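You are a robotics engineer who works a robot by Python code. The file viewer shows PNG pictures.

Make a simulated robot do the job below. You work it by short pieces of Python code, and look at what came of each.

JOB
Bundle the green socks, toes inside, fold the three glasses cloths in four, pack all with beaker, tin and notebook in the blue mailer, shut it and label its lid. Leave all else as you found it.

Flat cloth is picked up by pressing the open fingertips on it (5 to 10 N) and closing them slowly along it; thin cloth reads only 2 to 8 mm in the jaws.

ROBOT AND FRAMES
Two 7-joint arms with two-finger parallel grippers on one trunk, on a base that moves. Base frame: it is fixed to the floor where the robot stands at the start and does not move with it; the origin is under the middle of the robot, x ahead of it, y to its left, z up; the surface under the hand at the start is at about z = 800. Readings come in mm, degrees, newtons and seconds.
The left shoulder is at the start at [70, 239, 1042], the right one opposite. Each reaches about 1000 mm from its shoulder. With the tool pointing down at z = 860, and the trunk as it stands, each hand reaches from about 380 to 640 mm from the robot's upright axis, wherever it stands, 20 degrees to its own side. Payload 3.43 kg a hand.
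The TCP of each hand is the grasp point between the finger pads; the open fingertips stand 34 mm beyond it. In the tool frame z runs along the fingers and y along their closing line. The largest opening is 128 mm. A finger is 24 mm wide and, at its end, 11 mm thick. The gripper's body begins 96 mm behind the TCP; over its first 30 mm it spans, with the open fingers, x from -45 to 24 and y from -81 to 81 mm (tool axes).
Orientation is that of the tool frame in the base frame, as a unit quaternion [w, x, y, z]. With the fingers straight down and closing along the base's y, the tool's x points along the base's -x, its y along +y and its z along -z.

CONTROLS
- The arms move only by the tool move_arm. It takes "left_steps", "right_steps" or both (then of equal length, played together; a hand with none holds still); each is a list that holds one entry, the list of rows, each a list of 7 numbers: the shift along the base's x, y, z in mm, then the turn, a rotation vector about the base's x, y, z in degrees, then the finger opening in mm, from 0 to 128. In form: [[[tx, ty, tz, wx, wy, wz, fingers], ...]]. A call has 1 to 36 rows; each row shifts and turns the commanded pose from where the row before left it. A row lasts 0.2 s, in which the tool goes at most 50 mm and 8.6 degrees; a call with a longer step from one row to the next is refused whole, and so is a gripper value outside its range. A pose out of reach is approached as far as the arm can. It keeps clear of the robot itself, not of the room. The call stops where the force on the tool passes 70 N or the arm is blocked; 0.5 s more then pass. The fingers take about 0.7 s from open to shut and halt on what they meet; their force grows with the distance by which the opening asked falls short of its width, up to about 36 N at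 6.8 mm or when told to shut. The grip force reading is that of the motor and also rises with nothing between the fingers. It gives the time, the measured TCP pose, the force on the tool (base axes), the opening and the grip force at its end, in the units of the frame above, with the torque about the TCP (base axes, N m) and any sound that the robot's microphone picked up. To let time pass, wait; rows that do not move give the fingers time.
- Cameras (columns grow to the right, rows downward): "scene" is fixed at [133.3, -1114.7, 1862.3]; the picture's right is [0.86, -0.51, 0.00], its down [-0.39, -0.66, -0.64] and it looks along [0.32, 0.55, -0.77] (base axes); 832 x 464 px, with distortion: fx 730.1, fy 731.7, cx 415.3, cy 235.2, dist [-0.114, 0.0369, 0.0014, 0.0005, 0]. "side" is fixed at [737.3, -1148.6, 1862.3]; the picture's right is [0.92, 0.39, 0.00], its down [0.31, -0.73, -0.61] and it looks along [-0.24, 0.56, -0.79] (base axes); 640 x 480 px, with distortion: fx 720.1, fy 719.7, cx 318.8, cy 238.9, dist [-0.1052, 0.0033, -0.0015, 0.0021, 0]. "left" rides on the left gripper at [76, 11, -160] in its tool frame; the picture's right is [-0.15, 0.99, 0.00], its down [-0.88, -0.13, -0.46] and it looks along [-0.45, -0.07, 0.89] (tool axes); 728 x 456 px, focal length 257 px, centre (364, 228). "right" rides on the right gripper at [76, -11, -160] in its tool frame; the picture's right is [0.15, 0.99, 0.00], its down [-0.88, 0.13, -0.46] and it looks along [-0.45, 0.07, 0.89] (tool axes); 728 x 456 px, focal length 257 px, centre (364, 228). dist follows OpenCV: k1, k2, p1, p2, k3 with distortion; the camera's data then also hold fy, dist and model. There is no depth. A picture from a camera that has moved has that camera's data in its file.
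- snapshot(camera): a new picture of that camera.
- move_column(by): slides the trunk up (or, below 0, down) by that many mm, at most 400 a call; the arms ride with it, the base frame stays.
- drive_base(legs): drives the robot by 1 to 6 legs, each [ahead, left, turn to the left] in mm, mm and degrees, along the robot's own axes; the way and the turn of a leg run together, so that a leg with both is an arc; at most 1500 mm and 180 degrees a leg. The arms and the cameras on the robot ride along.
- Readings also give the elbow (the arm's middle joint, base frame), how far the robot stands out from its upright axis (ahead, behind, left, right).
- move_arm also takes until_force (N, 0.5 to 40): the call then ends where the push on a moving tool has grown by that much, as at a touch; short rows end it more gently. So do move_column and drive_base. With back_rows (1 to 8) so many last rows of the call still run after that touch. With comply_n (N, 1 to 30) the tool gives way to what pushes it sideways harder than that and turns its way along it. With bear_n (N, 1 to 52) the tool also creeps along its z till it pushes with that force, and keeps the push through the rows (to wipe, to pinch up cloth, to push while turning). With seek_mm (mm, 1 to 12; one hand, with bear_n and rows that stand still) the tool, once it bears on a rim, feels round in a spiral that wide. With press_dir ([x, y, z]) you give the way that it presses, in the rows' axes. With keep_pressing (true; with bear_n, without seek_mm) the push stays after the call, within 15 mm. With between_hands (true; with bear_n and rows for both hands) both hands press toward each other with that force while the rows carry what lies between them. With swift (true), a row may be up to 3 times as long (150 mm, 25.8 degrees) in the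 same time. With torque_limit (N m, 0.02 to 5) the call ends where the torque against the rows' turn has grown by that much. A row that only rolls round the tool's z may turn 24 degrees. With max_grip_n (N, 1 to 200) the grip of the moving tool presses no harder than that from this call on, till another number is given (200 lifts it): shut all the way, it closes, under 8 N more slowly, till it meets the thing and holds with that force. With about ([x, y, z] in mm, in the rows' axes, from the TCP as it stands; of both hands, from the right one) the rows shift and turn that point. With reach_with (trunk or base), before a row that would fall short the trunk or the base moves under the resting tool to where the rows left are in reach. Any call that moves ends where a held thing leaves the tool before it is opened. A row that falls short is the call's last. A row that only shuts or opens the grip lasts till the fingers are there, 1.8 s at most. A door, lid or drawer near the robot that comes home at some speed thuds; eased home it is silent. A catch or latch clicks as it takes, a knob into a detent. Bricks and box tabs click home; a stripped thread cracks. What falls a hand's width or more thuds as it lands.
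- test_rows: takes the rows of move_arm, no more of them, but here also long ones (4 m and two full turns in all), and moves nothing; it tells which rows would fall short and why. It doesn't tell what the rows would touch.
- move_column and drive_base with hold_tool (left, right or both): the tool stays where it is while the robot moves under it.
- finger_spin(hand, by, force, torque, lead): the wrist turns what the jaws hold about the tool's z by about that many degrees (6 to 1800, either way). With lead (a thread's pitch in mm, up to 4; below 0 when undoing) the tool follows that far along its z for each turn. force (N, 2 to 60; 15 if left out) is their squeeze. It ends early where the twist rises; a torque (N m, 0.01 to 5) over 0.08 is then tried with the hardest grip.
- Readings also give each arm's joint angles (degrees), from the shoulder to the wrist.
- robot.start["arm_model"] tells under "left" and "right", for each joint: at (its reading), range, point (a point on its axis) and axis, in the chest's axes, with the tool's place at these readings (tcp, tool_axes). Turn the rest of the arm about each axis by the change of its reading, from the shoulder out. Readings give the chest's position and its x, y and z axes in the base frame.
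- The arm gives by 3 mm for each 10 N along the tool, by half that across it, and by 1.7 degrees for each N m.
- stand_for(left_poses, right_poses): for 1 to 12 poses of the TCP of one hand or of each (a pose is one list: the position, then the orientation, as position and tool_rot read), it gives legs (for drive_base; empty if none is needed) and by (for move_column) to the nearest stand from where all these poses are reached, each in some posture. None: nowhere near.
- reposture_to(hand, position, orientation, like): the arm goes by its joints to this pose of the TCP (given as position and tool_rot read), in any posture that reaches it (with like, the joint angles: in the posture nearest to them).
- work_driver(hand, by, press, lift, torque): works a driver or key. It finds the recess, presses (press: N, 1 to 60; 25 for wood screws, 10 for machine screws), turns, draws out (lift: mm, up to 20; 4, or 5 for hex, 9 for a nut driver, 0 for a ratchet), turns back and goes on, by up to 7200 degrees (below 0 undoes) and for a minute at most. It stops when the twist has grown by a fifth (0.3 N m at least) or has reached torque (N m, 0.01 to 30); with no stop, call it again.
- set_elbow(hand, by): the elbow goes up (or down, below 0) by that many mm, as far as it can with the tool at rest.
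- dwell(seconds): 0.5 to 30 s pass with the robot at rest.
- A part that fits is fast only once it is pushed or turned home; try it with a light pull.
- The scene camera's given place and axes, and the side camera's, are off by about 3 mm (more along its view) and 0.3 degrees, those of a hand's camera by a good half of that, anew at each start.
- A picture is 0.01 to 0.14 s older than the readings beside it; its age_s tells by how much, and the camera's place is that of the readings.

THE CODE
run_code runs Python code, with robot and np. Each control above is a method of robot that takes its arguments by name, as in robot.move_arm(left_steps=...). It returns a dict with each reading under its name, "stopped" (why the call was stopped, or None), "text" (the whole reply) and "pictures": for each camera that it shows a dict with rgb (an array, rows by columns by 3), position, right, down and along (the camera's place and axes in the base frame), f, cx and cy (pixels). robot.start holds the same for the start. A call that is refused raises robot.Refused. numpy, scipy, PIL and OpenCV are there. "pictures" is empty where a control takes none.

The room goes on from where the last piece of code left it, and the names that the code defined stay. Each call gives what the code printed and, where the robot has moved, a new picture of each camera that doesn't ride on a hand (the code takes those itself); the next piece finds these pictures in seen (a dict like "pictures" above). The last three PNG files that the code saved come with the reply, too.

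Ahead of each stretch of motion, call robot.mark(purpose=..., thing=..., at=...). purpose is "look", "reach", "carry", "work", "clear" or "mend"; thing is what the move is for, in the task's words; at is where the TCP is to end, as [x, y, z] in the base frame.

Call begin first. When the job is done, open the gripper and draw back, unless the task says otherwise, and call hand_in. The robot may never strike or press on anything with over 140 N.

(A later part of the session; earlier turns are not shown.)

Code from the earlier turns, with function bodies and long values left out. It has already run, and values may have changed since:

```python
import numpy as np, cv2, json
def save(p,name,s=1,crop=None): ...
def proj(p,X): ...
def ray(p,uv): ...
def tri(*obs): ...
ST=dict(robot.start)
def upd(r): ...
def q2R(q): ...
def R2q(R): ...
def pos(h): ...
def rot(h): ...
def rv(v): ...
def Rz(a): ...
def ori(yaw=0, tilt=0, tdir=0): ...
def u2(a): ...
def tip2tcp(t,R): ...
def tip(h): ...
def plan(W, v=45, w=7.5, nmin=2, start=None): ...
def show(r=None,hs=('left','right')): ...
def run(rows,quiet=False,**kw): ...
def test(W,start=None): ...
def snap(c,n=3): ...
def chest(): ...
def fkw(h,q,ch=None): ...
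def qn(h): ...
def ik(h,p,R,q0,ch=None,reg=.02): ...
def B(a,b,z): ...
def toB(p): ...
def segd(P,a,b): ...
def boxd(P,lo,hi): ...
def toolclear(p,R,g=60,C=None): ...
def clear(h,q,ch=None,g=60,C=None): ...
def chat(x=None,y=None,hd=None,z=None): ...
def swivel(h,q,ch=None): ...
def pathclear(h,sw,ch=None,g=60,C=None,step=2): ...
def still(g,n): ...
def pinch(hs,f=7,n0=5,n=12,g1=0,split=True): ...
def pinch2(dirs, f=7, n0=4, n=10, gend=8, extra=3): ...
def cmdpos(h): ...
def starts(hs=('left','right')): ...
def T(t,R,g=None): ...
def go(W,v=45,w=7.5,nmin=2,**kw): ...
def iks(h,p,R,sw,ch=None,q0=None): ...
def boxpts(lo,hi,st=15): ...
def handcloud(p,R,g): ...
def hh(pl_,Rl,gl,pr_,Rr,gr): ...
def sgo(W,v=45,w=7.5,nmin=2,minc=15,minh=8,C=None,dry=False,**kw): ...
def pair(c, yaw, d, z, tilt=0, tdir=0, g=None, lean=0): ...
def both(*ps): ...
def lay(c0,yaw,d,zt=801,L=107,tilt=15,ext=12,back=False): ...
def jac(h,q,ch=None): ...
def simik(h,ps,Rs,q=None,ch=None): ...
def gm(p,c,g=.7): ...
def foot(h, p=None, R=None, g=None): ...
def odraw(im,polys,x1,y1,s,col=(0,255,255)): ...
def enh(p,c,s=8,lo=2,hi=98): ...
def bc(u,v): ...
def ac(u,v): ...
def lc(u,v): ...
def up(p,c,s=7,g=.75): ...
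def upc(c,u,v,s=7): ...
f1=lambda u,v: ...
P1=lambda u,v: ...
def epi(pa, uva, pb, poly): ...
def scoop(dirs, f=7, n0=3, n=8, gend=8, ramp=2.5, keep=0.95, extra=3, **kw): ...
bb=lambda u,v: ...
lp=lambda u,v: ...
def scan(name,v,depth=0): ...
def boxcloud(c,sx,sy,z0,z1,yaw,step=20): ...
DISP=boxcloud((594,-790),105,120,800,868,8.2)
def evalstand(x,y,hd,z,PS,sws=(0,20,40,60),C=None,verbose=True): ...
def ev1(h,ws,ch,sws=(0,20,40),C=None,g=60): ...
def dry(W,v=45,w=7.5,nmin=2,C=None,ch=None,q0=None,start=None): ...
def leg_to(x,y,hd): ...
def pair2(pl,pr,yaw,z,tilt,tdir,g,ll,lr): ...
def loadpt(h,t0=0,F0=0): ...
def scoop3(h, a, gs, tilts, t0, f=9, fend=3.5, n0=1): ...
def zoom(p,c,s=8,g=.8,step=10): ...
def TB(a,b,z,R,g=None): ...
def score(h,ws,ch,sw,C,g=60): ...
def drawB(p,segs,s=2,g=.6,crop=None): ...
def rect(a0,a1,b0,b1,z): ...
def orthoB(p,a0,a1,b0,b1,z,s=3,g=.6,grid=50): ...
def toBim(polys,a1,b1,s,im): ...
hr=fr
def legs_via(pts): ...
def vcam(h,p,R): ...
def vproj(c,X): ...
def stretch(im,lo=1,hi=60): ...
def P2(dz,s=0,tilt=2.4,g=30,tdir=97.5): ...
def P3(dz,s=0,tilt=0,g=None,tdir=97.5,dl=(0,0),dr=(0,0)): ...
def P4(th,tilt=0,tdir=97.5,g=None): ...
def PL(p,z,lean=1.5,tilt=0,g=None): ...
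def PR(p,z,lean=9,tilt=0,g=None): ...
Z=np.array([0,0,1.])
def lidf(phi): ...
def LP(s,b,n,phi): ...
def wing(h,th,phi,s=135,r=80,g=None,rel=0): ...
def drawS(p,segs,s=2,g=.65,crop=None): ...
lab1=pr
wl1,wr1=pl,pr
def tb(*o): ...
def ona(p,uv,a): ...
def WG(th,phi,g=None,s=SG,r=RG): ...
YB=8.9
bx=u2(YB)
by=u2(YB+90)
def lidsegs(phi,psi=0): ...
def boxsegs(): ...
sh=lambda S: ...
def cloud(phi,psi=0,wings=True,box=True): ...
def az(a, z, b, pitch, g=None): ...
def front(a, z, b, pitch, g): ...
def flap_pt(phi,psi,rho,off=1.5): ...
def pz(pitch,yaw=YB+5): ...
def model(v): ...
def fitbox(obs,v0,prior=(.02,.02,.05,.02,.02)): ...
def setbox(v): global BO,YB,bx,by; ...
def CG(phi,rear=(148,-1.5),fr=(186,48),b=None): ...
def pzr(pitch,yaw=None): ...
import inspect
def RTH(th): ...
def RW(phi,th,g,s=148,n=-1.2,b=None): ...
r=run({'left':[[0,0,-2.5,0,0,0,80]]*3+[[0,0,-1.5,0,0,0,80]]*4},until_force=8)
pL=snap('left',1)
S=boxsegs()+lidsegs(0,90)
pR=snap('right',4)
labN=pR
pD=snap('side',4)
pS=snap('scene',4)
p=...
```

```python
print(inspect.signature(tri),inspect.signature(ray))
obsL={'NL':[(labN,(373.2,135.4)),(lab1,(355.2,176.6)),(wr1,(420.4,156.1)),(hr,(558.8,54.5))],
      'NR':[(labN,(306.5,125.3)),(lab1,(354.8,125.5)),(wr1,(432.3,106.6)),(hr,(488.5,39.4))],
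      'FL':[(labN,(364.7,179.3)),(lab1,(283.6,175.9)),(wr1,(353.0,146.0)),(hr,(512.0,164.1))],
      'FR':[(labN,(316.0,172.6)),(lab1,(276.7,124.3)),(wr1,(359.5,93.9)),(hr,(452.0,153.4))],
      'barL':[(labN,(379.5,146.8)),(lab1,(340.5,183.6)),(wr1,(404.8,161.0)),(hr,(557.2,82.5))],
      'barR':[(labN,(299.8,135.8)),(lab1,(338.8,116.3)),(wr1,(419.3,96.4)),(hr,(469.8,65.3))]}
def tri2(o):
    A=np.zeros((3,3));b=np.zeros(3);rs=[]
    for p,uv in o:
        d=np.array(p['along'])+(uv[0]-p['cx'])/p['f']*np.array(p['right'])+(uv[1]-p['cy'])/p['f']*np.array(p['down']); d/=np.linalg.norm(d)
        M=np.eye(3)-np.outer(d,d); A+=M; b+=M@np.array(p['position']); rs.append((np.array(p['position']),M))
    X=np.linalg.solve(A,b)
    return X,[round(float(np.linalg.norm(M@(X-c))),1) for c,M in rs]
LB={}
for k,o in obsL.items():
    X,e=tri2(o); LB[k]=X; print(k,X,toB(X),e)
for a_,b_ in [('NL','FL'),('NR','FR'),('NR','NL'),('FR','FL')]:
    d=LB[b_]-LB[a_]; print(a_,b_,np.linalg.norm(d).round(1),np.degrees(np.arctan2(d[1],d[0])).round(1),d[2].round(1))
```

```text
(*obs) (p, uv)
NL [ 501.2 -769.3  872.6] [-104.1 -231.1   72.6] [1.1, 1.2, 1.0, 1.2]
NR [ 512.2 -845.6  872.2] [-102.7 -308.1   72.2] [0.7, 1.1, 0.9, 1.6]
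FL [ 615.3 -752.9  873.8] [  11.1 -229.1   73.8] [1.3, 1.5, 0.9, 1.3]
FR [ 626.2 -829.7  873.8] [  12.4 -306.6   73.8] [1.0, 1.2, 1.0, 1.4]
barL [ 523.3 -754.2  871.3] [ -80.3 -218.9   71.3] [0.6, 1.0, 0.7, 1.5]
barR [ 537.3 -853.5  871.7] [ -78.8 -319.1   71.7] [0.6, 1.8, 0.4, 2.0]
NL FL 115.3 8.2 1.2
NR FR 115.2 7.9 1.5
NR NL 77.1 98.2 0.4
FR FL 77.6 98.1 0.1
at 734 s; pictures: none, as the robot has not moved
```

```python
LN=(LB['NL']+LB['NR'])/2; LF=(LB['FL']+LB['FR'])/2
YL=8.1
def RL(th,yaw=YL,side=-1):
    t=np.radians(th); u=np.array([np.cos(np.radians(yaw)),np.sin(np.radians(yaw)),0])
    z=np.cos(t)*u-np.sin(t)*Z
    y=side*(np.sin(t)*u+np.cos(t)*Z)
    return np.column_stack([np.cross(y,z),y,z])
ul=np.array([np.cos(np.radians(YL)),np.sin(np.radians(YL)),0])
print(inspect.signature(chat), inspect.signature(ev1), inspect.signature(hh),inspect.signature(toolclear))
print(ST.keys())
print(ST.get('chest_position'),ST.get('chest position'))
CB=np.vstack([cloud(0,90),DISP])
print(DISP.min(0),DISP.max(0))
for side in (-1,1):
  for th in (15,25):
    W={'right':[T(LN-45*ul+40*Z,RL(th+5,side=side),24),T(LN-15*ul+4*Z,RL(th,side=side),24),T(LN+17*ul,RL(th,side=side),24),
                T(LN+35*ul+60*Z,RL(th+5,side=side),0),TB(-150,-230,220,RL(th,YB,side),0),TB(-100,0,220,RL(th,YB,side),0),TB(-140,0,143,RL(th,YB,side),0),TB(-200,0,150,RL(th,YB,side),0)]}
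    print(side,th); dry(W,C=CB)
```

```text
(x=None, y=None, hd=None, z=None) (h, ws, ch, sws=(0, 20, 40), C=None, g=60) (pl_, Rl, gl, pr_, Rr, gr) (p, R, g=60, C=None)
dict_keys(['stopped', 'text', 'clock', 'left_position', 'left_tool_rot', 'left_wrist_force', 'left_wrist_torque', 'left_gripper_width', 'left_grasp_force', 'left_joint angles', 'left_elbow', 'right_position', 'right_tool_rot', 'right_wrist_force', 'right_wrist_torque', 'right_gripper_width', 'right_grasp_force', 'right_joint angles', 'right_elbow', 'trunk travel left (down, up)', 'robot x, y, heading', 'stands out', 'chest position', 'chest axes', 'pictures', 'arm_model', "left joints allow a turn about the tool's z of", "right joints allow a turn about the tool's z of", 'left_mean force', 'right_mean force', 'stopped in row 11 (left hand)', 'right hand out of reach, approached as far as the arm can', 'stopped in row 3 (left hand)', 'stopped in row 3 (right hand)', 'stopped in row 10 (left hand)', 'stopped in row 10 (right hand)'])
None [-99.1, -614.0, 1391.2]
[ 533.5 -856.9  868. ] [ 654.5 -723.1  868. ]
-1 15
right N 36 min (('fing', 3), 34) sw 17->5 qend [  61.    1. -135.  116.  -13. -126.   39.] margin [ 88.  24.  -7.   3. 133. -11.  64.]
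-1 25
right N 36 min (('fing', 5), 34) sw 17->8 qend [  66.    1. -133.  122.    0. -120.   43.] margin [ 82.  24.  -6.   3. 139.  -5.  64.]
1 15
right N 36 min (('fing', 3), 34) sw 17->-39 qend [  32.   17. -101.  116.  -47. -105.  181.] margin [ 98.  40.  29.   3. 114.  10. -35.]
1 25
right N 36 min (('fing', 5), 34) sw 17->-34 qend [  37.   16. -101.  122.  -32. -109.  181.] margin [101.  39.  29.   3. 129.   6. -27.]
at 734 s; pictures: none, as the robot has not moved
```

```python
c0=chat(); print(type(c0), c0)
from IPython.core.error import UsageError if False else None
```

```text
Traceback (most recent call last):
  File "code297", line 2
    from IPython.core.error import UsageError if False else None
                                              ^^
SyntaxError: invalid syntax
at 734 s; pictures: none, as the robot has not moved
```

```python
c0=chat(); print(type(c0), c0)
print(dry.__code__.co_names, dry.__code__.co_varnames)
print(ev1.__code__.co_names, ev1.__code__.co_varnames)
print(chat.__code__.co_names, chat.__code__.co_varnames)
am=robot.start['arm_model']['right']
print([j['range'] for j in am['joints']] if 'joints' in am else am)
ws=[T(LN+17*ul,RL(15),24),TB(-100,0,220,RL(15,YB),0),TB(-140,0,143,RL(15,YB),0),TB(-200,0,150,RL(15,YB),0)]
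for z in (1391,1300,1250,1200,1150,1100):
    print(z, ev1('right',ws,chat(z=z),sws=(-20,0,20,40),C=DISP,g=24))
```

```text
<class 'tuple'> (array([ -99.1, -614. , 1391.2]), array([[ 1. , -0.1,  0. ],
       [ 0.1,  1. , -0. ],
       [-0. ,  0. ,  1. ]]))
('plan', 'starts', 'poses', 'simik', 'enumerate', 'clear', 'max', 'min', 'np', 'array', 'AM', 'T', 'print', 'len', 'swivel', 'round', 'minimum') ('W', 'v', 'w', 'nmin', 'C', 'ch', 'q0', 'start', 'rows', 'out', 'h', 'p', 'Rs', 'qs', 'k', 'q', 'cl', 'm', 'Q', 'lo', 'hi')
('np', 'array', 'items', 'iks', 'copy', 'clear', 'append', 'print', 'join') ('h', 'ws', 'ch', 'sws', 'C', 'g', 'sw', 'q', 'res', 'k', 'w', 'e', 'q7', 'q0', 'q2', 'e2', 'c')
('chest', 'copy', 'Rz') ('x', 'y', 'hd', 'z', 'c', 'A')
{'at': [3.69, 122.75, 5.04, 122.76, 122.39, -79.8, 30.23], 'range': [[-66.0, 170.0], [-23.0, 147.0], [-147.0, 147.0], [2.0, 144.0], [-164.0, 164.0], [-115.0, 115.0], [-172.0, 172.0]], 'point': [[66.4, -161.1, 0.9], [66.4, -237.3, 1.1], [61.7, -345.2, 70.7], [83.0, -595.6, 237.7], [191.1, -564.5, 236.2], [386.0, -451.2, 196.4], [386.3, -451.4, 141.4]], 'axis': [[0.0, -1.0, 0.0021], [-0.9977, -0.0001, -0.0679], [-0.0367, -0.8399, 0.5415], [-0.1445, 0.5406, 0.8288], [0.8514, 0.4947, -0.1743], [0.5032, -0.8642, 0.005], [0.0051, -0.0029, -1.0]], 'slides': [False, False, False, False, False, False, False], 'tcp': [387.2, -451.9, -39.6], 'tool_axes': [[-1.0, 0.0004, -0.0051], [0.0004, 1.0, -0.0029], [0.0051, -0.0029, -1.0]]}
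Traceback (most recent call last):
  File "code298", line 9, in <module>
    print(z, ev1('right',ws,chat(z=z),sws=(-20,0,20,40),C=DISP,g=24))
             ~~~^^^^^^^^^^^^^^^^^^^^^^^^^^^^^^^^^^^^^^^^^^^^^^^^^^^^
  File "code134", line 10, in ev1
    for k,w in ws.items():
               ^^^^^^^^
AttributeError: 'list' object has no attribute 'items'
at 734 s; pictures: none, as the robot has not moved
```

```python
for side in (-1,1):
  ws={'grip':T(LN+17*ul,RL(18,side=side),24),'over':TB(-100,-30,220,RL(18,YB,side),0),'lay':TB(-140,0,143,RL(18,YB,side),0),'out':TB(-190,0,155,RL(18,YB,side),0)}
  for z in (1391,1300,1220,1150):
    print('side',side,'z',z); ev1('right',ws,chat(z=z),sws=(-20,0,20,40),C=DISP,g=24)
```

```text
side -1 z 1391
right -20 grip:fi22(106,3) over:fi209(121,1) lay:fi214(112,11) out:fi240(117,13)
right 0 grip:fi22(106,17) over:fi209(121,20) lay:fi214(112,28) out:fi239(117,15)
right 20 grip:fi22(106,31) over:fi209(121,40) lay:fi214(112,48) out:ERR2 fi239(117,16)
right 40 grip:fi22(106,45) over:fi209(121,60) lay:fi214(112,61) out:ERR27 fi237(117,64)
side -1 z 1300
right -20 grip:fi22(121,-8) over:fi209(131,-4) lay:up210(124,3) out:up230(130,-8)
right 0 grip:fi22(121,8) over:fi209(131,13) lay:fo210(124,10) out:ERR2 up229(130,-7)
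right 20 grip:fi22(121,24) over:fi209(131,40) lay:ERR1 fi214(124,67) out:ERR15 fi244(129,81)
right 40 grip:fi22(121,40) over:fi209(131,58) lay:fi214(124,68) out:ERR15 fi244(129,81)
side -1 z 1220
right -20 grip:fi22(132,-16) over:ERR1 fo169(137,-22) lay:up181(132,-14) out:ERR1 fi239(138,-30)
right 0 grip:fi22(132,2) over:ERR2 fi209(137,39) lay:ERR2 fi214(132,66) out:ERR2 fi240(138,84)
right 20 grip:fi22(132,20) over:fi209(137,40) lay:ERR1 fi214(132,66) out:ERR1 fi240(138,84)
right 40 grip:fi22(132,38) over:fi209(137,56) lay:fi214(132,67) out:ERR1 fi240(138,84)
side -1 z 1150
right -20 grip:fi22(140,-20) over:ERR2 fo182(140,-51) lay:ERR2 fo208(138,-37) out:ERR2 fi239(143,-52)
right 0 grip:fi22(140,-1) over:ERR1 fi209(140,34) lay:ERR2 fi214(138,61) out:ERR2 fi240(143,78)
right 20 grip:fi22(140,18) over:fi209(140,35) lay:fi214(138,61) out:fi240(143,78)
right 40 grip:fi22(140,36) over:fi209(140,52) lay:fi214(138,62) out:fi240(143,78)
side 1 z 1391
right -20 grip:fi22(106,3) over:fi209(121,1) lay:fi214(112,11) out:fi240(117,13)
right 0 grip:fi22(106,17) over:fi209(121,19) lay:fi214(112,28) out:fi239(117,15)
right 20 grip:fi22(106,31) over:fi209(121,19) lay:fi214(112,30) out:ERR2 fi239(117,16)
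right 40 grip:fi22(106,45) over:ERR2 fi208(121,20) lay:ERR1 fi213(112,30) out:ERR4 fi238(117,17)
side 1 z 1300
right -20 grip:fi22(121,-8) over:fi209(131,-4) lay:fo210(124,3) out:fo230(130,-8)
right 0 grip:fi22(121,8) over:fi209(131,1) lay:fo210(124,10) out:ERR2 up229(130,-7)
right 20 grip:fi22(121,24) over:ERR2 fi209(131,2) lay:ERR3 fo211(124,12) out:ERR3 up228(130,-7)
right 40 grip:fi22(121,40) over:ERR3 fi208(131,2) lay:ERR4 fo212(124,13) out:ERR4 up227(130,-6)
side 1 z 1220
right -20 grip:fi22(132,-16) over:ERR1 up170(137,-22) lay:up182(132,-14) out:ERR1 fi239(138,-30)
right 0 grip:fi22(132,2) over:ERR3 up168(137,-20) lay:ERR2 fo180(132,-13) out:ERR2 fi239(138,-30)
right 20 grip:fi22(132,20) over:ERR5 up168(137,-17) lay:ERR3 up178(132,-12) out:ERR3 fi239(138,-29)
right 40 grip:fi22(132,38) over:ERR6 up168(137,-17) lay:ERR5 up176(132,-11) out:ERR4 fi238(138,-29)
side 1 z 1150
right -20 grip:ERR1 fi22(140,-14) over:ERR2 fo183(140,-51) lay:ERR2 fo208(138,-37) out:ERR2 fi239(143,-52)
right 0 grip:fi22(140,-1) over:ERR4 fo180(140,-50) lay:ERR3 fo206(138,-36) out:ERR2 fi239(143,-51)
right 20 grip:fi22(140,18) over:ERR5 fo178(140,-49) lay:ERR4 fo204(138,-35) out:ERR3 fi239(143,-51)
right 40 grip:fi22(140,36) over:ERR7 fo175(140,-47) lay:ERR5 fo202(138,-35) out:ERR4 fi238(143,-50)
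at 734 s; pictures: none, as the robot has not moved
```

```python
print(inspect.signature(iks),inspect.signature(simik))
def tryp(th,dx,z,thl=None,side=-1):
    thl=th if thl is None else thl
    c=chat()[0]
    ch=chat(x=c[0]+dx*bx[0],y=c[1]+dx*bx[1],z=z)
    W={'right':[T(LN-25*ul+14*Z,RL(th,side=side),24),T(LN+17*ul,RL(th,side=side),24),
                T(LN+35*ul+60*Z,RL(th,side=side),0),TB(-100,-230,220,RL(thl,YB,side),0),TB(-100,0,220,RL(thl,YB,side),0),TB(-140,0,143,RL(thl,YB,side),0),TB(-175,0,165,RL(thl+3,YB,side),0)]}
    print('th',th,thl,'dx',dx,'z',z,end=' ')
    dry(W,C=DISP,ch=ch)
for th,dx,z in [(25,0,1391),(30,0,1391),(35,0,1391),(20,-80,1391),(20,-120,1391),(15,-120,1391),(20,0,1300),(15,0,1250),(15,-80,1280),(15,-120,1280)]:
    tryp(th,dx,z)
```

```text
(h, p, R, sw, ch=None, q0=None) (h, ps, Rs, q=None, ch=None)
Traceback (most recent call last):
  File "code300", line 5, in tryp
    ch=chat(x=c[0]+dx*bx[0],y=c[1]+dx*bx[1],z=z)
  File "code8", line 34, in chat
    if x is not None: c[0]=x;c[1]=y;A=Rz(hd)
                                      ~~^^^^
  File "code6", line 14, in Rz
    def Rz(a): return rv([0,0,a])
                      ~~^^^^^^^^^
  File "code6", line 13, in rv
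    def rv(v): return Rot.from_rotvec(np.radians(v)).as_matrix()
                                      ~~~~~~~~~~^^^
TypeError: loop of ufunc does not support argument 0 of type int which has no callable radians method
at 734 s; pictures: none, as the robot has not moved
```

```python
HD=np.degrees(np.arctan2(chat()[1][1,0],chat()[1][0,0])); print(HD)
def tryp(th,dx,z,thl=None,side=-1,dy=0):
    thl=th if thl is None else thl
    c=chat()[0]+dx*bx+dy*by
    ch=chat(x=c[0],y=c[1],hd=HD,z=z)
    W={'right':[T(LN-25*ul+14*Z,RL(th,side=side),24),T(LN+17*ul,RL(th,side=side),24),
                T(LN+35*ul+60*Z,RL(th,side=side),0),TB(-100,-230,220,RL(thl,YB,side),0),TB(-100,0,220,RL(thl,YB,side),0),TB(-140,0,143,RL(thl,YB,side),0),TB(-175,0,165,RL(thl+3,YB,side),0)]}
    print('th',th,thl,'dx',dx,'z',z,end=' ')
    dry(W,C=DISP,ch=ch)
for th,dx,z in [(25,0,1391),(30,0,1391),(35,0,1391),(20,-80,1391),(20,-120,1391),(15,-120,1391),(20,0,1300),(15,0,1250),(15,-80,1280),(15,-120,1280)]:
    tryp(th,dx,z)
```

```text
7.694977517266406
th 25 25 dx 0 z 1391 right N 33 min (('fing', 19), 18) sw 17->14 qend [  72.    2. -131.  123.    7. -115.   45.] margin [ 80.  25.  -6.   3. 139.   0.  64.]
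th 30 30 dx 0 z 1391 right N 33 min (('fing', 20), 18) sw 17->16 qend [  76.    2. -131.  125.   14. -110.   48.] margin [ 77.  25.  -5.   3. 143.   5.  64.]
th 35 35 dx 0 z 1391 right N 32 min (('fing', 22), 17) sw 17->20 qend [  80.    2. -131.  126.   21. -104.   50.] margin [ 73.  25.  -5.   3. 141.  11.  64.]
th 20 20 dx -80 z 1391 right N 33 min (('fing', 93), 18) sw 17->11 qend [  69.    2. -132.  121.    0. -119.   43.] margin [ 83.  25.  -6.   3. 136.  -4.  64.]
th 20 20 dx -120 z 1391 right N 33 min (('fing', 130), 18) sw 17->11 qend [  69.    2. -132.  121.    0. -119.   43.] margin [ 83.  25.  -6.   3. 136.  -4.  64.]
th 15 15 dx -120 z 1391 right N 33 min (('fing', 133), 18) sw 17->10 qend [  66.    2. -134.  119.   -6. -122.   41.] margin [ 86.  25.  -7.   3. 133.  -7.  64.]
th 20 20 dx 0 z 1300 right N 33 min (('fing', 8), 20) sw 17->11 qend [  69.    2. -132.  121.    0. -119.   43.] margin [ 83.  25.  -6.   3. 136.  -4.  64.]
th 15 15 dx 0 z 1250 right N 33 min (('fing', 17), 21) sw 17->10 qend [  66.    2. -134.  119.   -6. -122.   41.] margin [ 86.  25.  -7.   3. 133.  -7.  64.]
th 15 15 dx -80 z 1280 right N 33 min (('fing', 82), 20) sw 17->10 qend [  66.    2. -134.  119.   -6. -122.   41.] margin [ 86.  25.  -7.   3. 133.  -7.  64.]
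th 15 15 dx -120 z 1280 right N 33 min (('fing', 122), 20) sw 17->10 qend [  66.    2. -134.  119.   -6. -122.   41.] margin [ 86.  25.  -7.   3. 133.  -7.  64.]
at 734 s; pictures: none, as the robot has not moved
```

```python
RNG=np.array(robot.start['arm_model']['right']['range'])
print(iks('right',*T(LN+17*ul,RL(20),24)[:2],15))
def pathpts(ws,n=5):
    from scipy.spatial.transform import Rotation as Ro
    ps=[];Rs=[]
    for w0,w1 in zip(ws[:-1],ws[1:]):
        d=Ro.from_matrix(w1[1]@w0[1].T).as_rotvec()
        for t in np.linspace(0,1,n+1)[1:]:
            ps.append(w0[0]*(1-t)+w1[0]*t); Rs.append(Ro.from_rotvec(d*t).as_matrix()@w0[1])
    return ps,Rs
ps,Rs=pathpts([T(LN-25*ul+14*Z,RL(20),24),T(LN+17*ul,RL(20),24)],2)
print(simik('right',ps,Rs))
```

```text
(array([  41.6,   49.1, -102.8,  108.1,  -40.7,  -70. ,   26.6]), 0.0)
[array([  69.3,   51.3, -118.4,  140.8,   -1.8,  -86.7,  107.8]), array([  80.2,   31.4, -153. ,  132.5,  -23.4, -106. ,   48.2])]
at 734 s; pictures: none, as the robot has not moved
```

```python
def tryp(th,dx,z,thl=None,side=-1,dy=0,sw=17):
    thl=th if thl is None else thl
    c=chat()[0]+dx*bx+dy*by
    ch=chat(x=c[0],y=c[1],hd=HD,z=z)
    ws=[T(LN-25*ul+14*Z,RL(th,side=side),24),T(LN+17*ul,RL(th,side=side),24),
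                T(LN+35*ul+60*Z,RL(th,side=side),0),TB(-100,-230,220,RL(thl,YB,side),0),TB(-100,0,220,RL(thl,YB,side),0),TB(-140,0,143,RL(thl,YB,side),0),TB(-175,0,165,RL(thl+3,YB,side),0)]
    q,e=iks('right',ws[0][0],ws[0][1],sw,ch=ch)
    ps,Rs=pathpts(ws,5)
    Q=np.array(simik('right',[ws[0][0]]+ps,[ws[0][1]]+Rs,q=q,ch=ch))
    print('th',th,thl,'dx',dx,'dy',dy,'z',z,'e',e,'margin',np.minimum(Q-RNG[:,0],RNG[:,1]-Q).min(0).round(0),'qlay',Q[-6].round(0))
for th,dx,z in [(25,0,1391),(30,0,1391),(35,0,1391),(20,-80,1391),(20,-120,1391),(15,-120,1391),(20,0,1300),(15,0,1250),(15,-80,1280),(15,-120,1280),(20,-60,1300)]:
    tryp(th,dx,z)
```

```text
th 25 25 dx 0 dy 0 z 1391 e 0.0 margin [109.  39.  42.  10. 128.   5. 148.] qlay [  46.   17. -104.  115.  -23. -103.    9.]
th 30 30 dx 0 dy 0 z 1391 e 0.0 margin [111.  39.  40.   9. 136.   4. 151.] qlay [  50.   16. -104.  117.  -14. -104.   11.]
th 35 35 dx 0 dy 0 z 1391 e 0.0 margin [106.  38.  39.   9. 144.   5. 154.] qlay [  54.   16. -105.  118.   -5. -103.   14.]
th 20 20 dx -80 dy 0 z 1391 e 0.0 margin [109.  39.  40.  23. 128.  14. 142.] qlay [  52.   16. -105.  105.  -22.  -94.   14.]
th 20 20 dx -120 dy 0 z 1391 e 0.0 margin [106.  38.  40.  29. 130.  19. 140.] qlay [  55.   15. -106.  100.  -18.  -90.   16.]
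th 15 15 dx -120 dy 0 z 1391 e 0.0 margin [109.  38.  40.  30. 123.  20. 136.] qlay [  52.   15. -105.   98.  -26.  -90.   17.]
th 20 20 dx 0 dy 0 z 1300 e 0.0 margin [108.  36.  40.   2. 128.  -6. 152.] qlay [  53.   15. -105.  125.  -21. -114.    7.]
th 15 15 dx 0 dy 0 z 1250 e 0.0 margin [105.  34.  39.  -2. 125. -11. 153.] qlay [  57.   14. -105.  129.  -24. -119.    4.]
th 15 15 dx -80 dy 0 z 1280 e 0.0 margin [ 99.  38.  37.  12. 130.   3. 147.] qlay [  62.   16. -106.  117.  -18. -105.   12.]
th 15 15 dx -120 dy 0 z 1280 e 0.0 margin [ 95.  39.  37.  19. 133.   9. 145.] qlay [  65.   16. -107.  112.  -14.  -99.   15.]
th 20 20 dx -60 dy 0 z 1300 e 0.0 margin [100.  38.  38.  10. 134.   2. 149.] qlay [  61.   16. -106.  119.  -13. -106.   13.]
at 734 s; pictures: none, as the robot has not moved
```

```python
from scipy.spatial.transform import Rotation as Ro
def rollz(R,d): return R@Ro.from_euler('z',d,degrees=True).as_matrix()
TH=17
Rg=RL(TH)
W1=TB(-146,-262,135,rollz(RL(30),45),26)
W2=T(LN-14*ul+5*Z,Rg,26)
print(W1[1].round(2), rot('right').round(2))
Wall={'right':[W1,W2,T(LN+17*ul,Rg,26),T(LN+35*ul+60*Z,RL(20),0),TB(-100,-230,230,RL(18,YB),0),TB(-100,0,230,RL(18,YB),0),TB(-140,0,143,RL(20,YB),0),TB(-178,0,160,RL(20,YB),0)]}
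rows=plan(Wall,v=45,w=8)
print(type(rows),len(rows['right']))
t=robot.test_rows(right_steps=[[list(map(float,r_)) for r_ in rows['right'][:36]]])
print(t['text'])
dry({'right':[W1,W2]},C=CB)
dry({'right':[W1,W2]},C=cloud(0,90))
dry(Wall,C=CB,w=8)
```

```text
[[-0.2 -0.5  0.9]
 [-0.8  0.7  0.1]
 [-0.6 -0.6 -0.5]] [[-0.7 -0.1  0.7]
 [-0.1  1.   0.1]
 [-0.8  0.  -0.7]]
<class 'dict'> 32
every row is in reach
right N 14 min (('fing', 55), 14) sw 17->55 qend [  68.   33. -150.  111.  -32.  -97.   54.] margin [ 99.  56.  -3.   3. 132.  18.  64.]
right N 14 min (('fing', 61), 2) sw 17->55 qend [  68.   33. -150.  111.  -32.  -97.   54.] margin [ 99.  56.  -3.   3. 132.  18.  64.]
right N 32 min (('fing', 3), 30) sw 17->8 qend [  65.    3. -132.  119.   -6. -121.   39.] margin [ 85.  26.  -3.   3. 132.  -6.  64.]
at 734 s; pictures: scene, side
```

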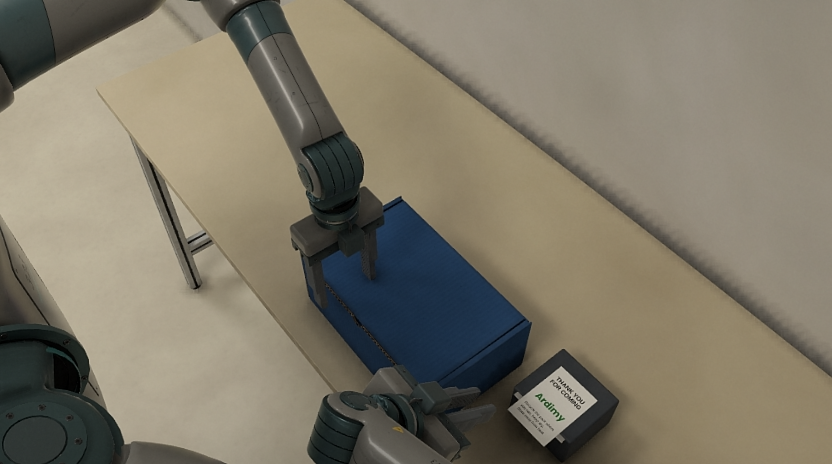

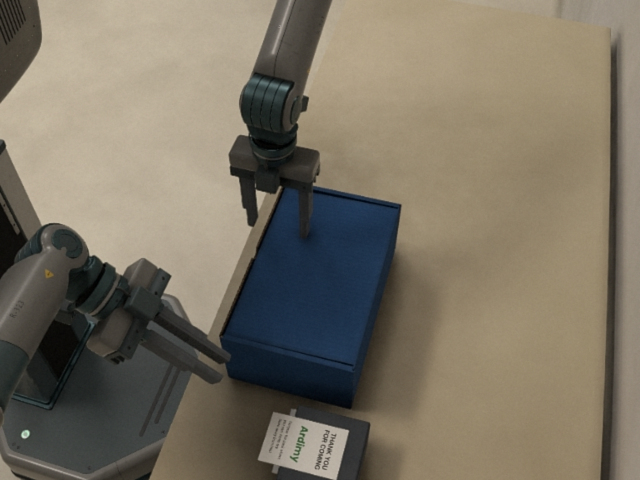

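```python
R0=RTH(0)
W={'left':[TB(-184,68,156,R0,80),TB(-150,100,175,R0,20)],'right':[W1,W2]}
robot.mark(purpose='reach',thing='label',at=[float(x) for x in W2[0]])
r=sgo(W,v=40,w=8,C=DISP)
pD=snap('side',2); pR=snap('right',2); pL=snap('left',2); pS=snap('scene',2)
print(toB(tip('right')), tip('right')-LN)
save(zoom(pD,(150,140,450,480),3,0.7,20),'a.png',1); save(zoom(pR,(0,0,728,456),2,0.7,50),'b.png',1); save(drawS(pL,boxsegs()+lidsegs(0,90),s=2,g=0.6),'c.png',1)
```

```text
left sw 25 min ('fing', 270) row 0 of 13 maxerr 0.0 qend [  95.5   23.1 -121.6  107.9   85.6  -60.5   -6. ]
right sw 17 min ('fing', 51) row 13 of 13 maxerr 0.0 qend [  38.7   49.9 -104.2  110.3  -46.8  -74.5   28.2]
hands (('body', 171), 2)
t 737.0 stopped: None
left [ 413.8 -446.7 1008.6] z [-0.0, 0.0, -1.0] y [0.99, 0.13, -0.0] F [-0.8, -0.2, 0.2] w 20.2 gf 0.1 elb [314.0, -170.0, 1416.0] q [95.9, 23.3, -121.9, 108.7, 85.5, -60.4, -5.3]
right [ 460.5 -812.7  887.5] z [0.95, 0.13, -0.29] y [-0.28, -0.04, -0.96] F [-0.5, -0.6, -0.8] w 26.2 gf 0.1 elb [274.0, -1093.0, 1181.0] q [52.1, 45.6, -123.8, 110.7, -42.7, -84.3, 36.7]
  | left joints allow a turn about the tool's z of: [160.0, -180.0]
  | right joints allow a turn about the tool's z of: [150.0, -220.0]
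[-117.3 -268.6   77.7] [-13.9  -0.8   5.3]
at 737 s; pictures: scene, side, a.png, b.png, c.png
```

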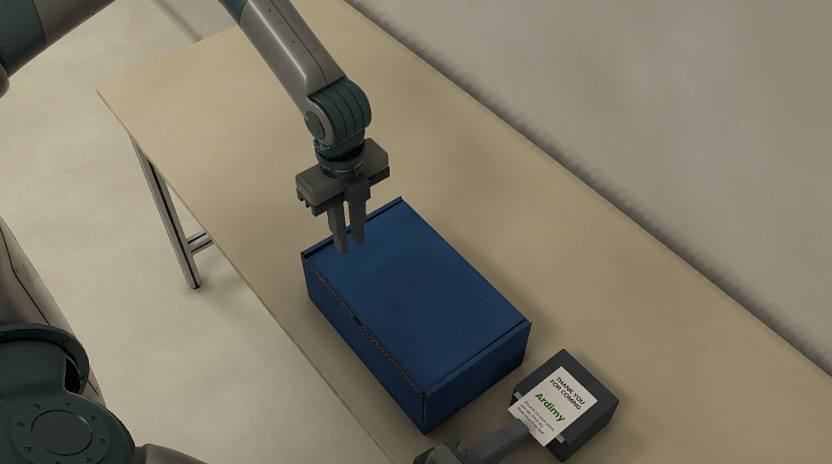

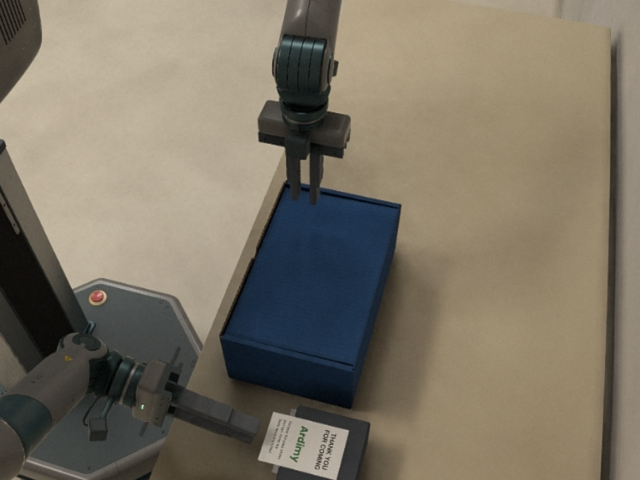

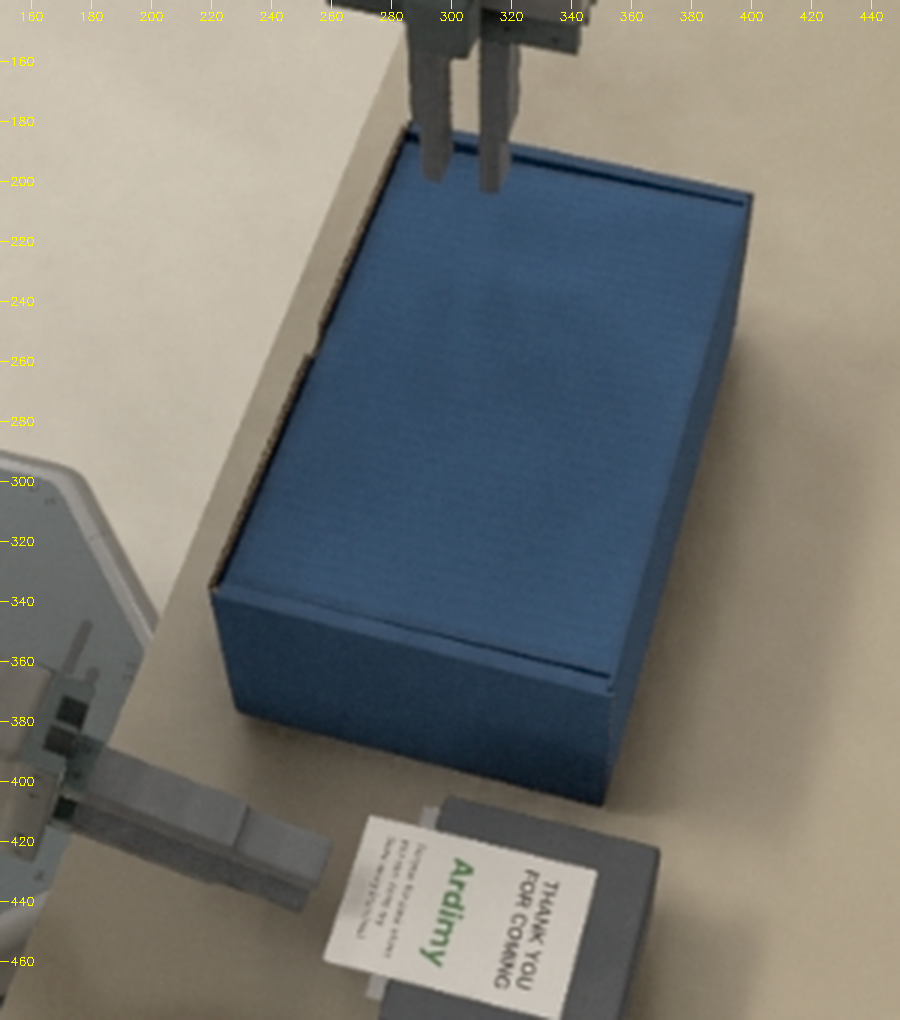

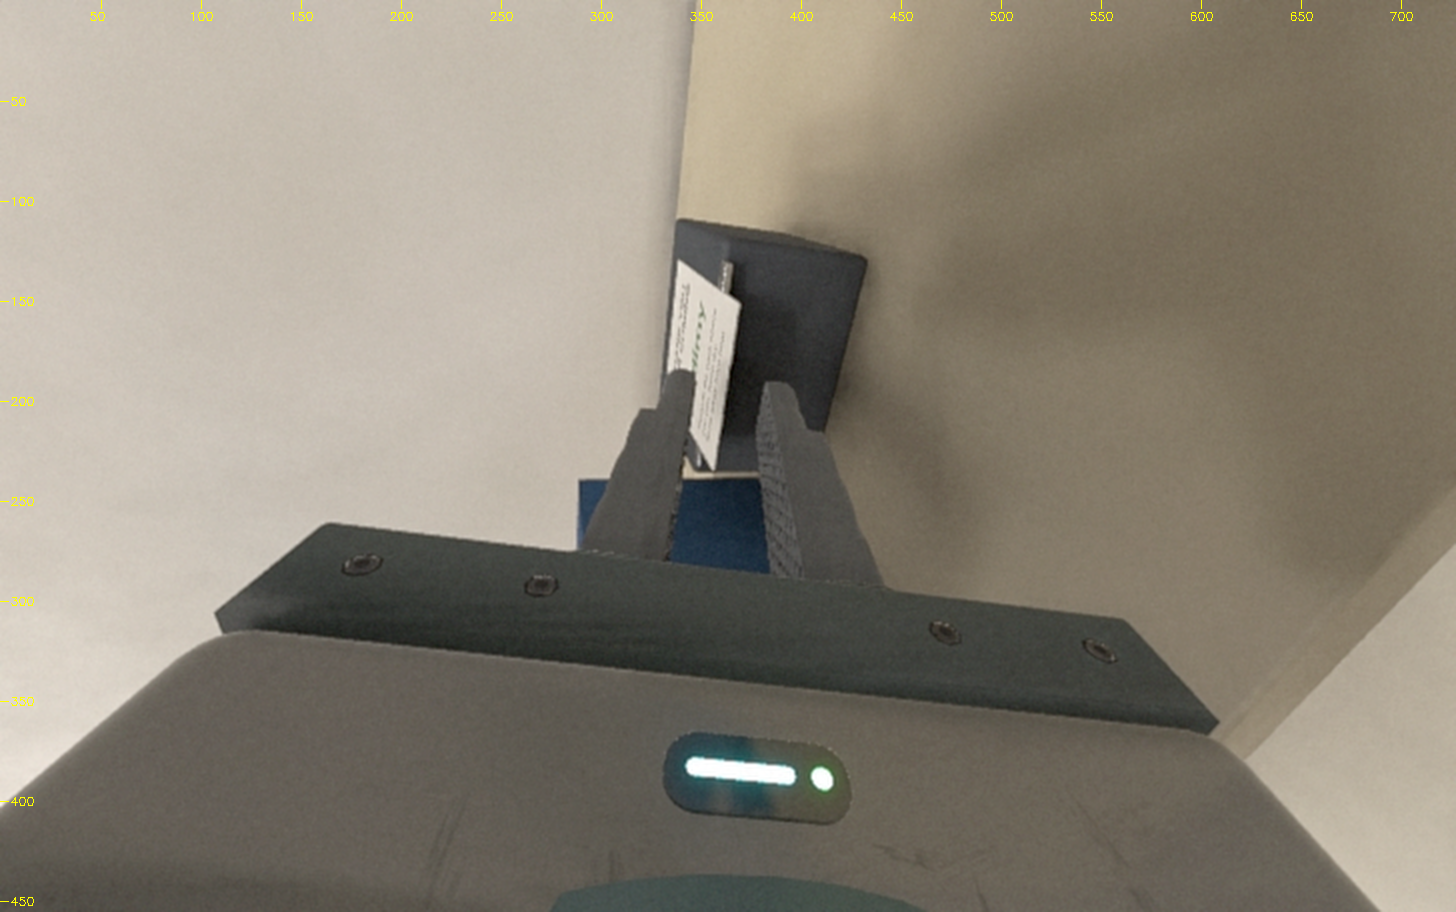

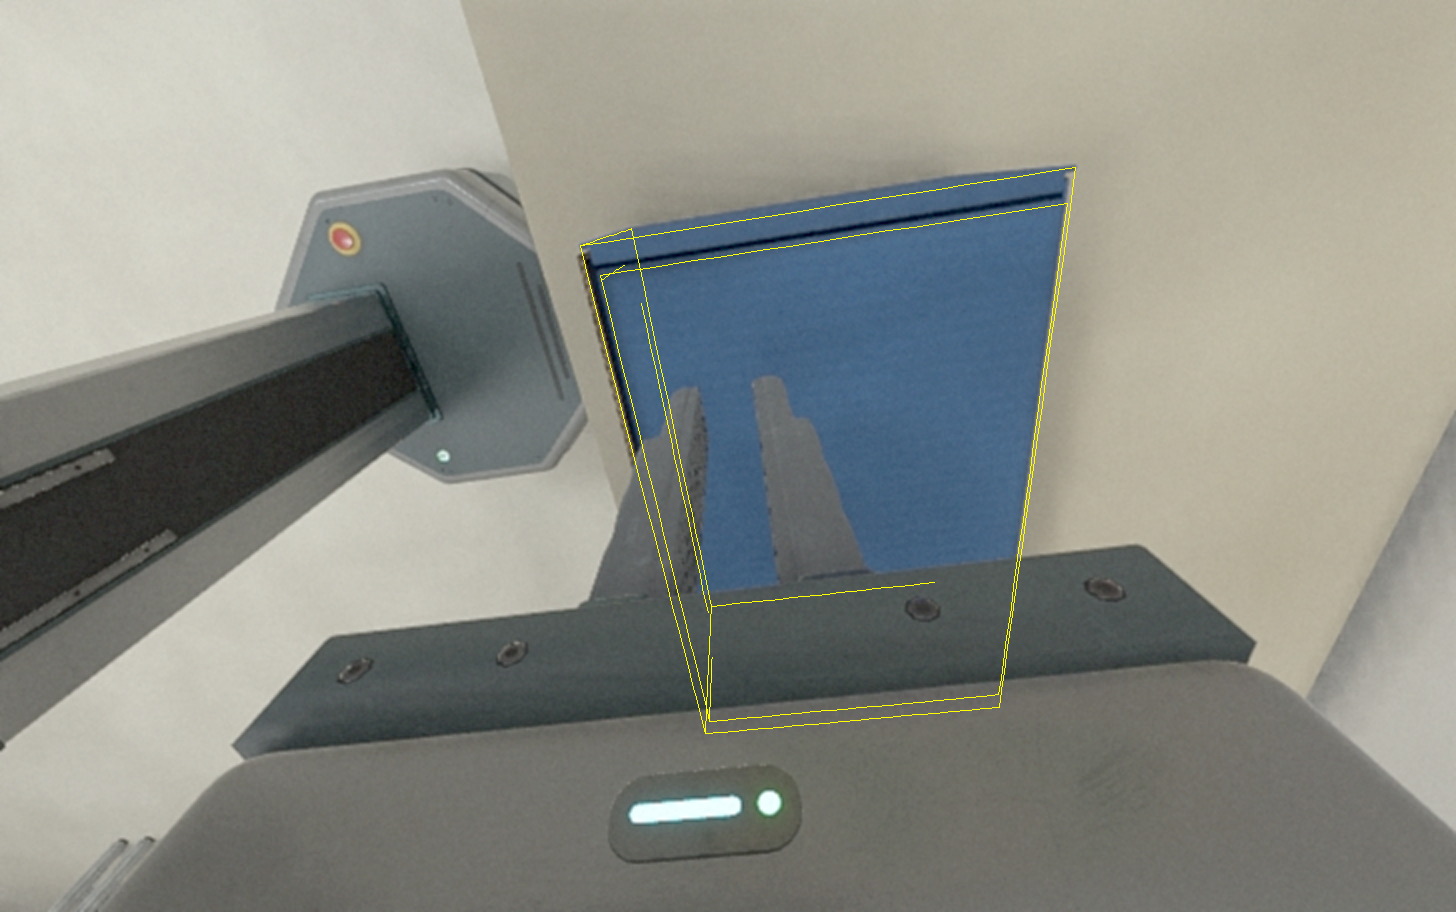

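```python
for k in LB: print(k,proj(pR,LB[k]).round(1))
save(zoom(pR,(320,110,410,245),9,0.8,10),'a.png',1)
labG=pR
```

```text
NL [[358.9 235.6]]
NR [[372.7 151. ]]
FL [[334.3 191.7]]
FR [[340.6 128.8]]
barL [[352.3 234. ]]
barR [[366.7 131.4]]
at 737 s; pictures: a.png
```

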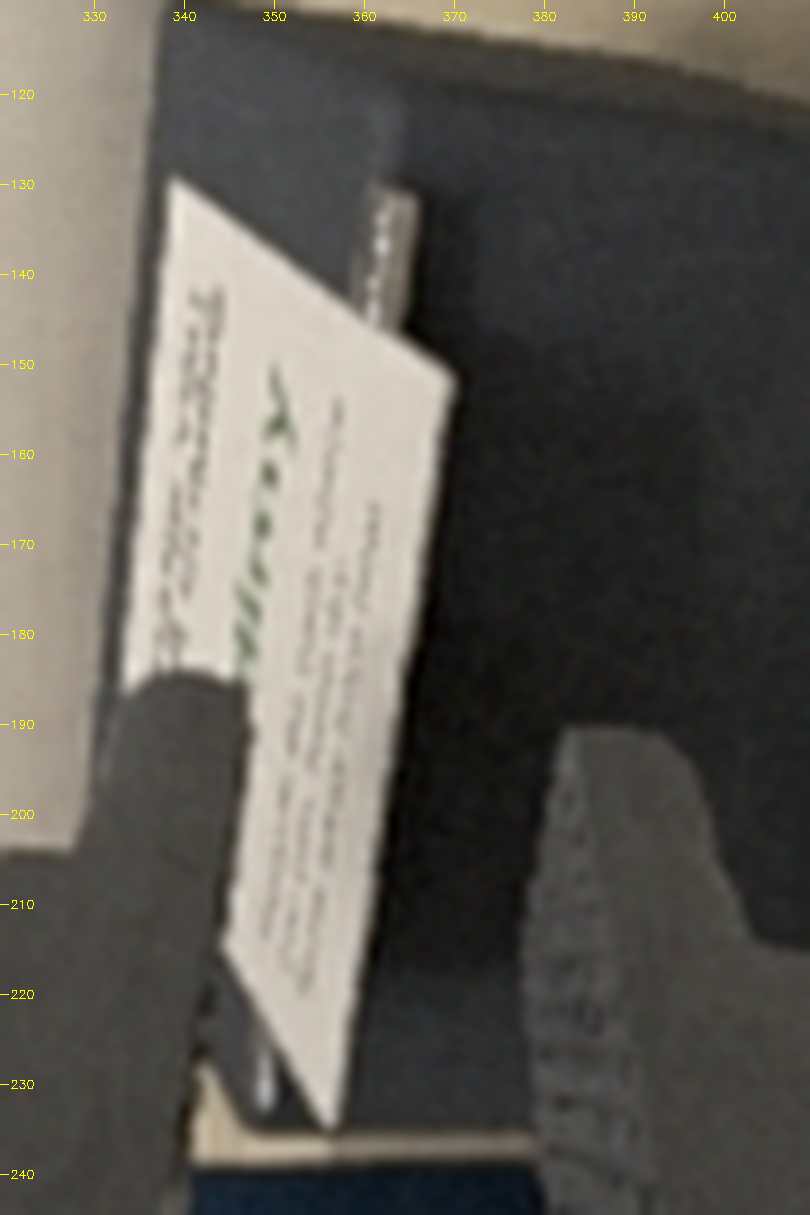

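```python
Pg=LN+17*ul; Pg[2]=873.5
Wg=T(Pg,Rg,24)
robot.mark(purpose='reach',thing='label',at=[float(x) for x in Wg[0]])
rows=plan({'right':[Wg]},v=14)
rows['right']=[list(x) for x in rows['right']]+[[0,0,0,0,0,0,24],[0,0,0,0,0,0,0]]
r=run(rows)
print(r['stopped'], tip('right')-LN)
pD=snap('side',2); pR=snap('right',2); pS=snap('scene',2)
save(zoom(pR,(300,100,430,260),7,0.8,10),'a.png',1); save(zoom(pD,(225,385,380,480),8,0.8,10),'b.png',1)
```

```text
t 738.9 stopped: None
right [ 492.1 -810.3  889.5] z [0.95, 0.14, -0.27] y [-0.26, -0.04, -0.96] F [-3.1, -2.3, 13.6] w 0.2 gf 35.2 elb [281.0, -1089.0, 1185.0] q [53.4, 45.0, -122.1, 106.9, -42.0, -80.6, 37.6]
  | left_mean force: [-1.08, 0.04, -0.24]
  | right_mean force: [-1.51, -1.5, 5.91]
  | right joints allow a turn about the tool's z of: [300.0, -220.0]
None [17.9  1.8  8. ]
at 739 s; pictures: scene, side, a.png, b.png
```

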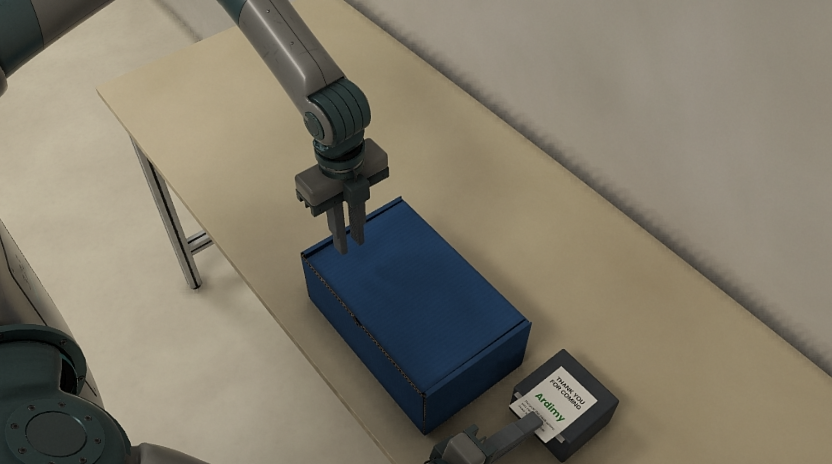

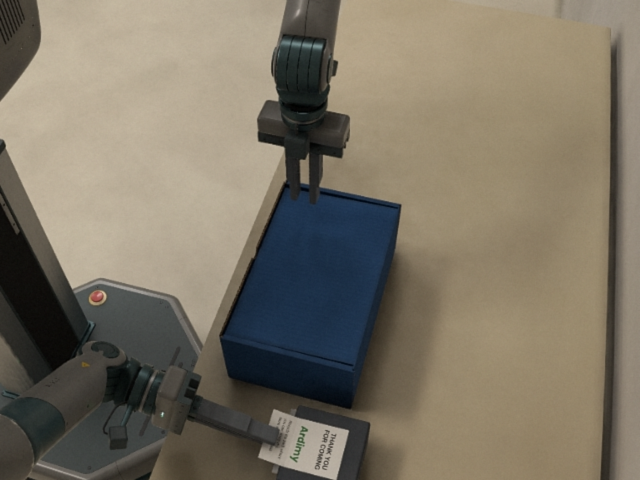

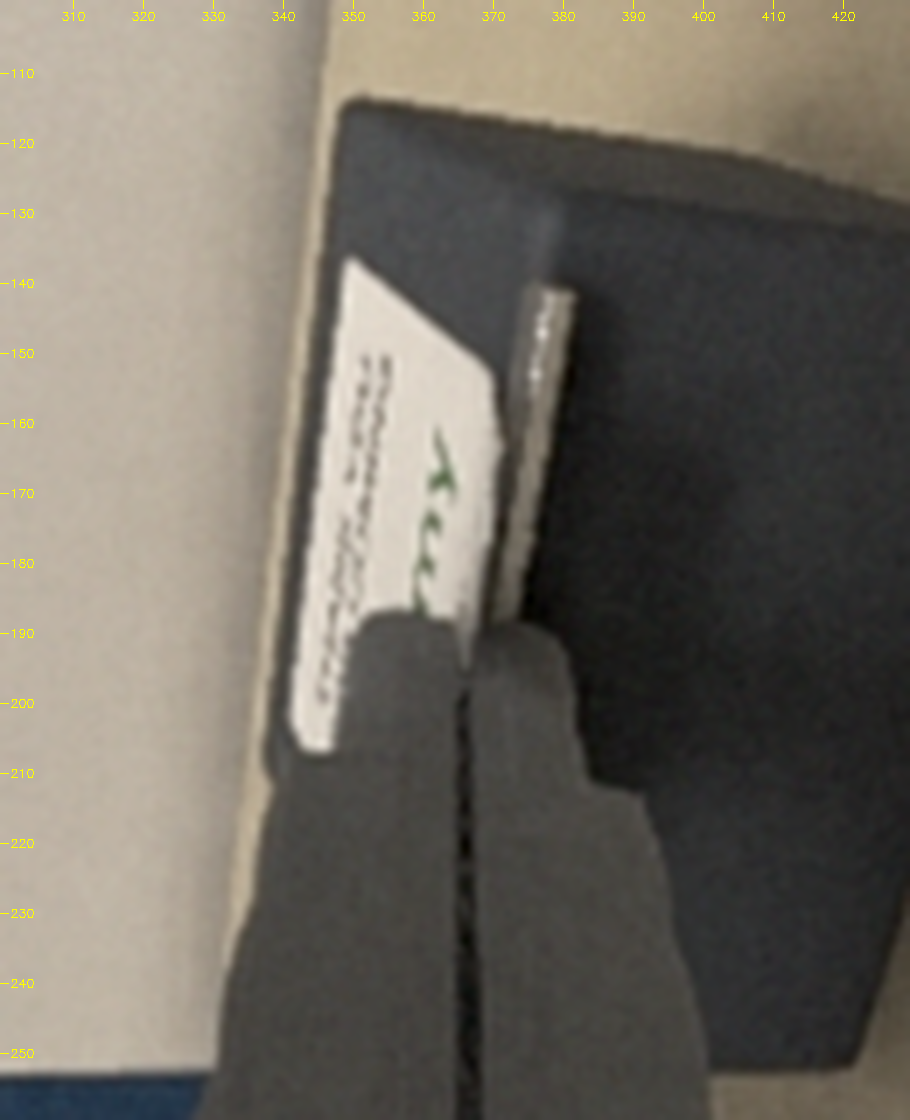

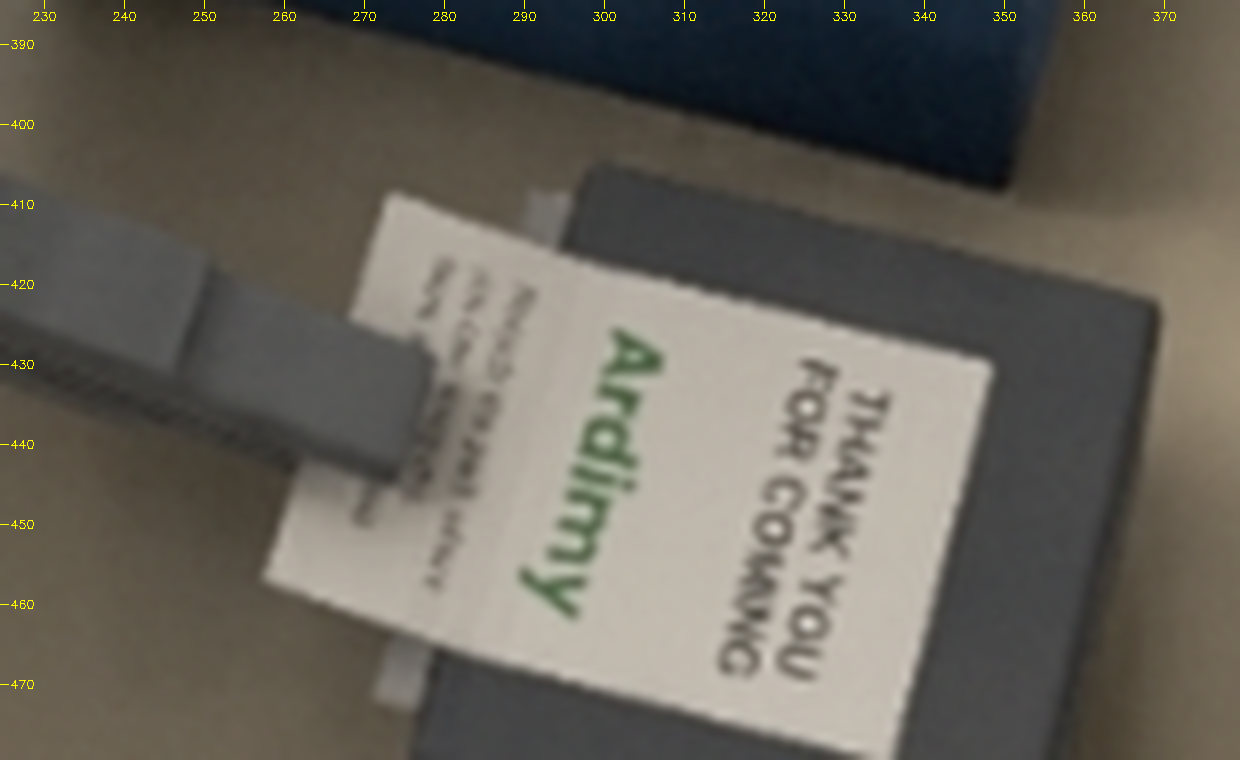

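```python
Wp=[T(Pg+1.0*ul+10*Z,Rg,0),T(Pg+4.5*ul+24*Z,RL(18),0)]
robot.mark(purpose='work',thing='label',at=[float(x) for x in Wp[-1][0]])
r=go({'right':Wp},v=7,w=3)
print(r['stopped'], tip('right')-LN)
pD=snap('side',2); pR=snap('right',2); pS=snap('scene',2)
save(zoom(pR,(320,100,450,260),7,0.8,10),'a.png',1); save(zoom(pD,(225,385,380,480),8,0.8,10),'b.png',1)
```

```text
t 740.3 stopped: None
right [ 493.2 -809.9  903.9] z [0.93, 0.13, -0.33] y [-0.33, -0.05, -0.94] F [-0.4, -0.6, -1.6] w 0.2 gf 34.9 elb [287.0, -1097.0, 1205.0] q [56.6, 46.5, -122.5, 111.5, -36.7, -79.0, 34.8]
  | right joints allow a turn about the tool's z of: [290.0, -220.0]
None [18.3  2.  20.2]
at 740 s; pictures: scene, side, a.png, b.png
```

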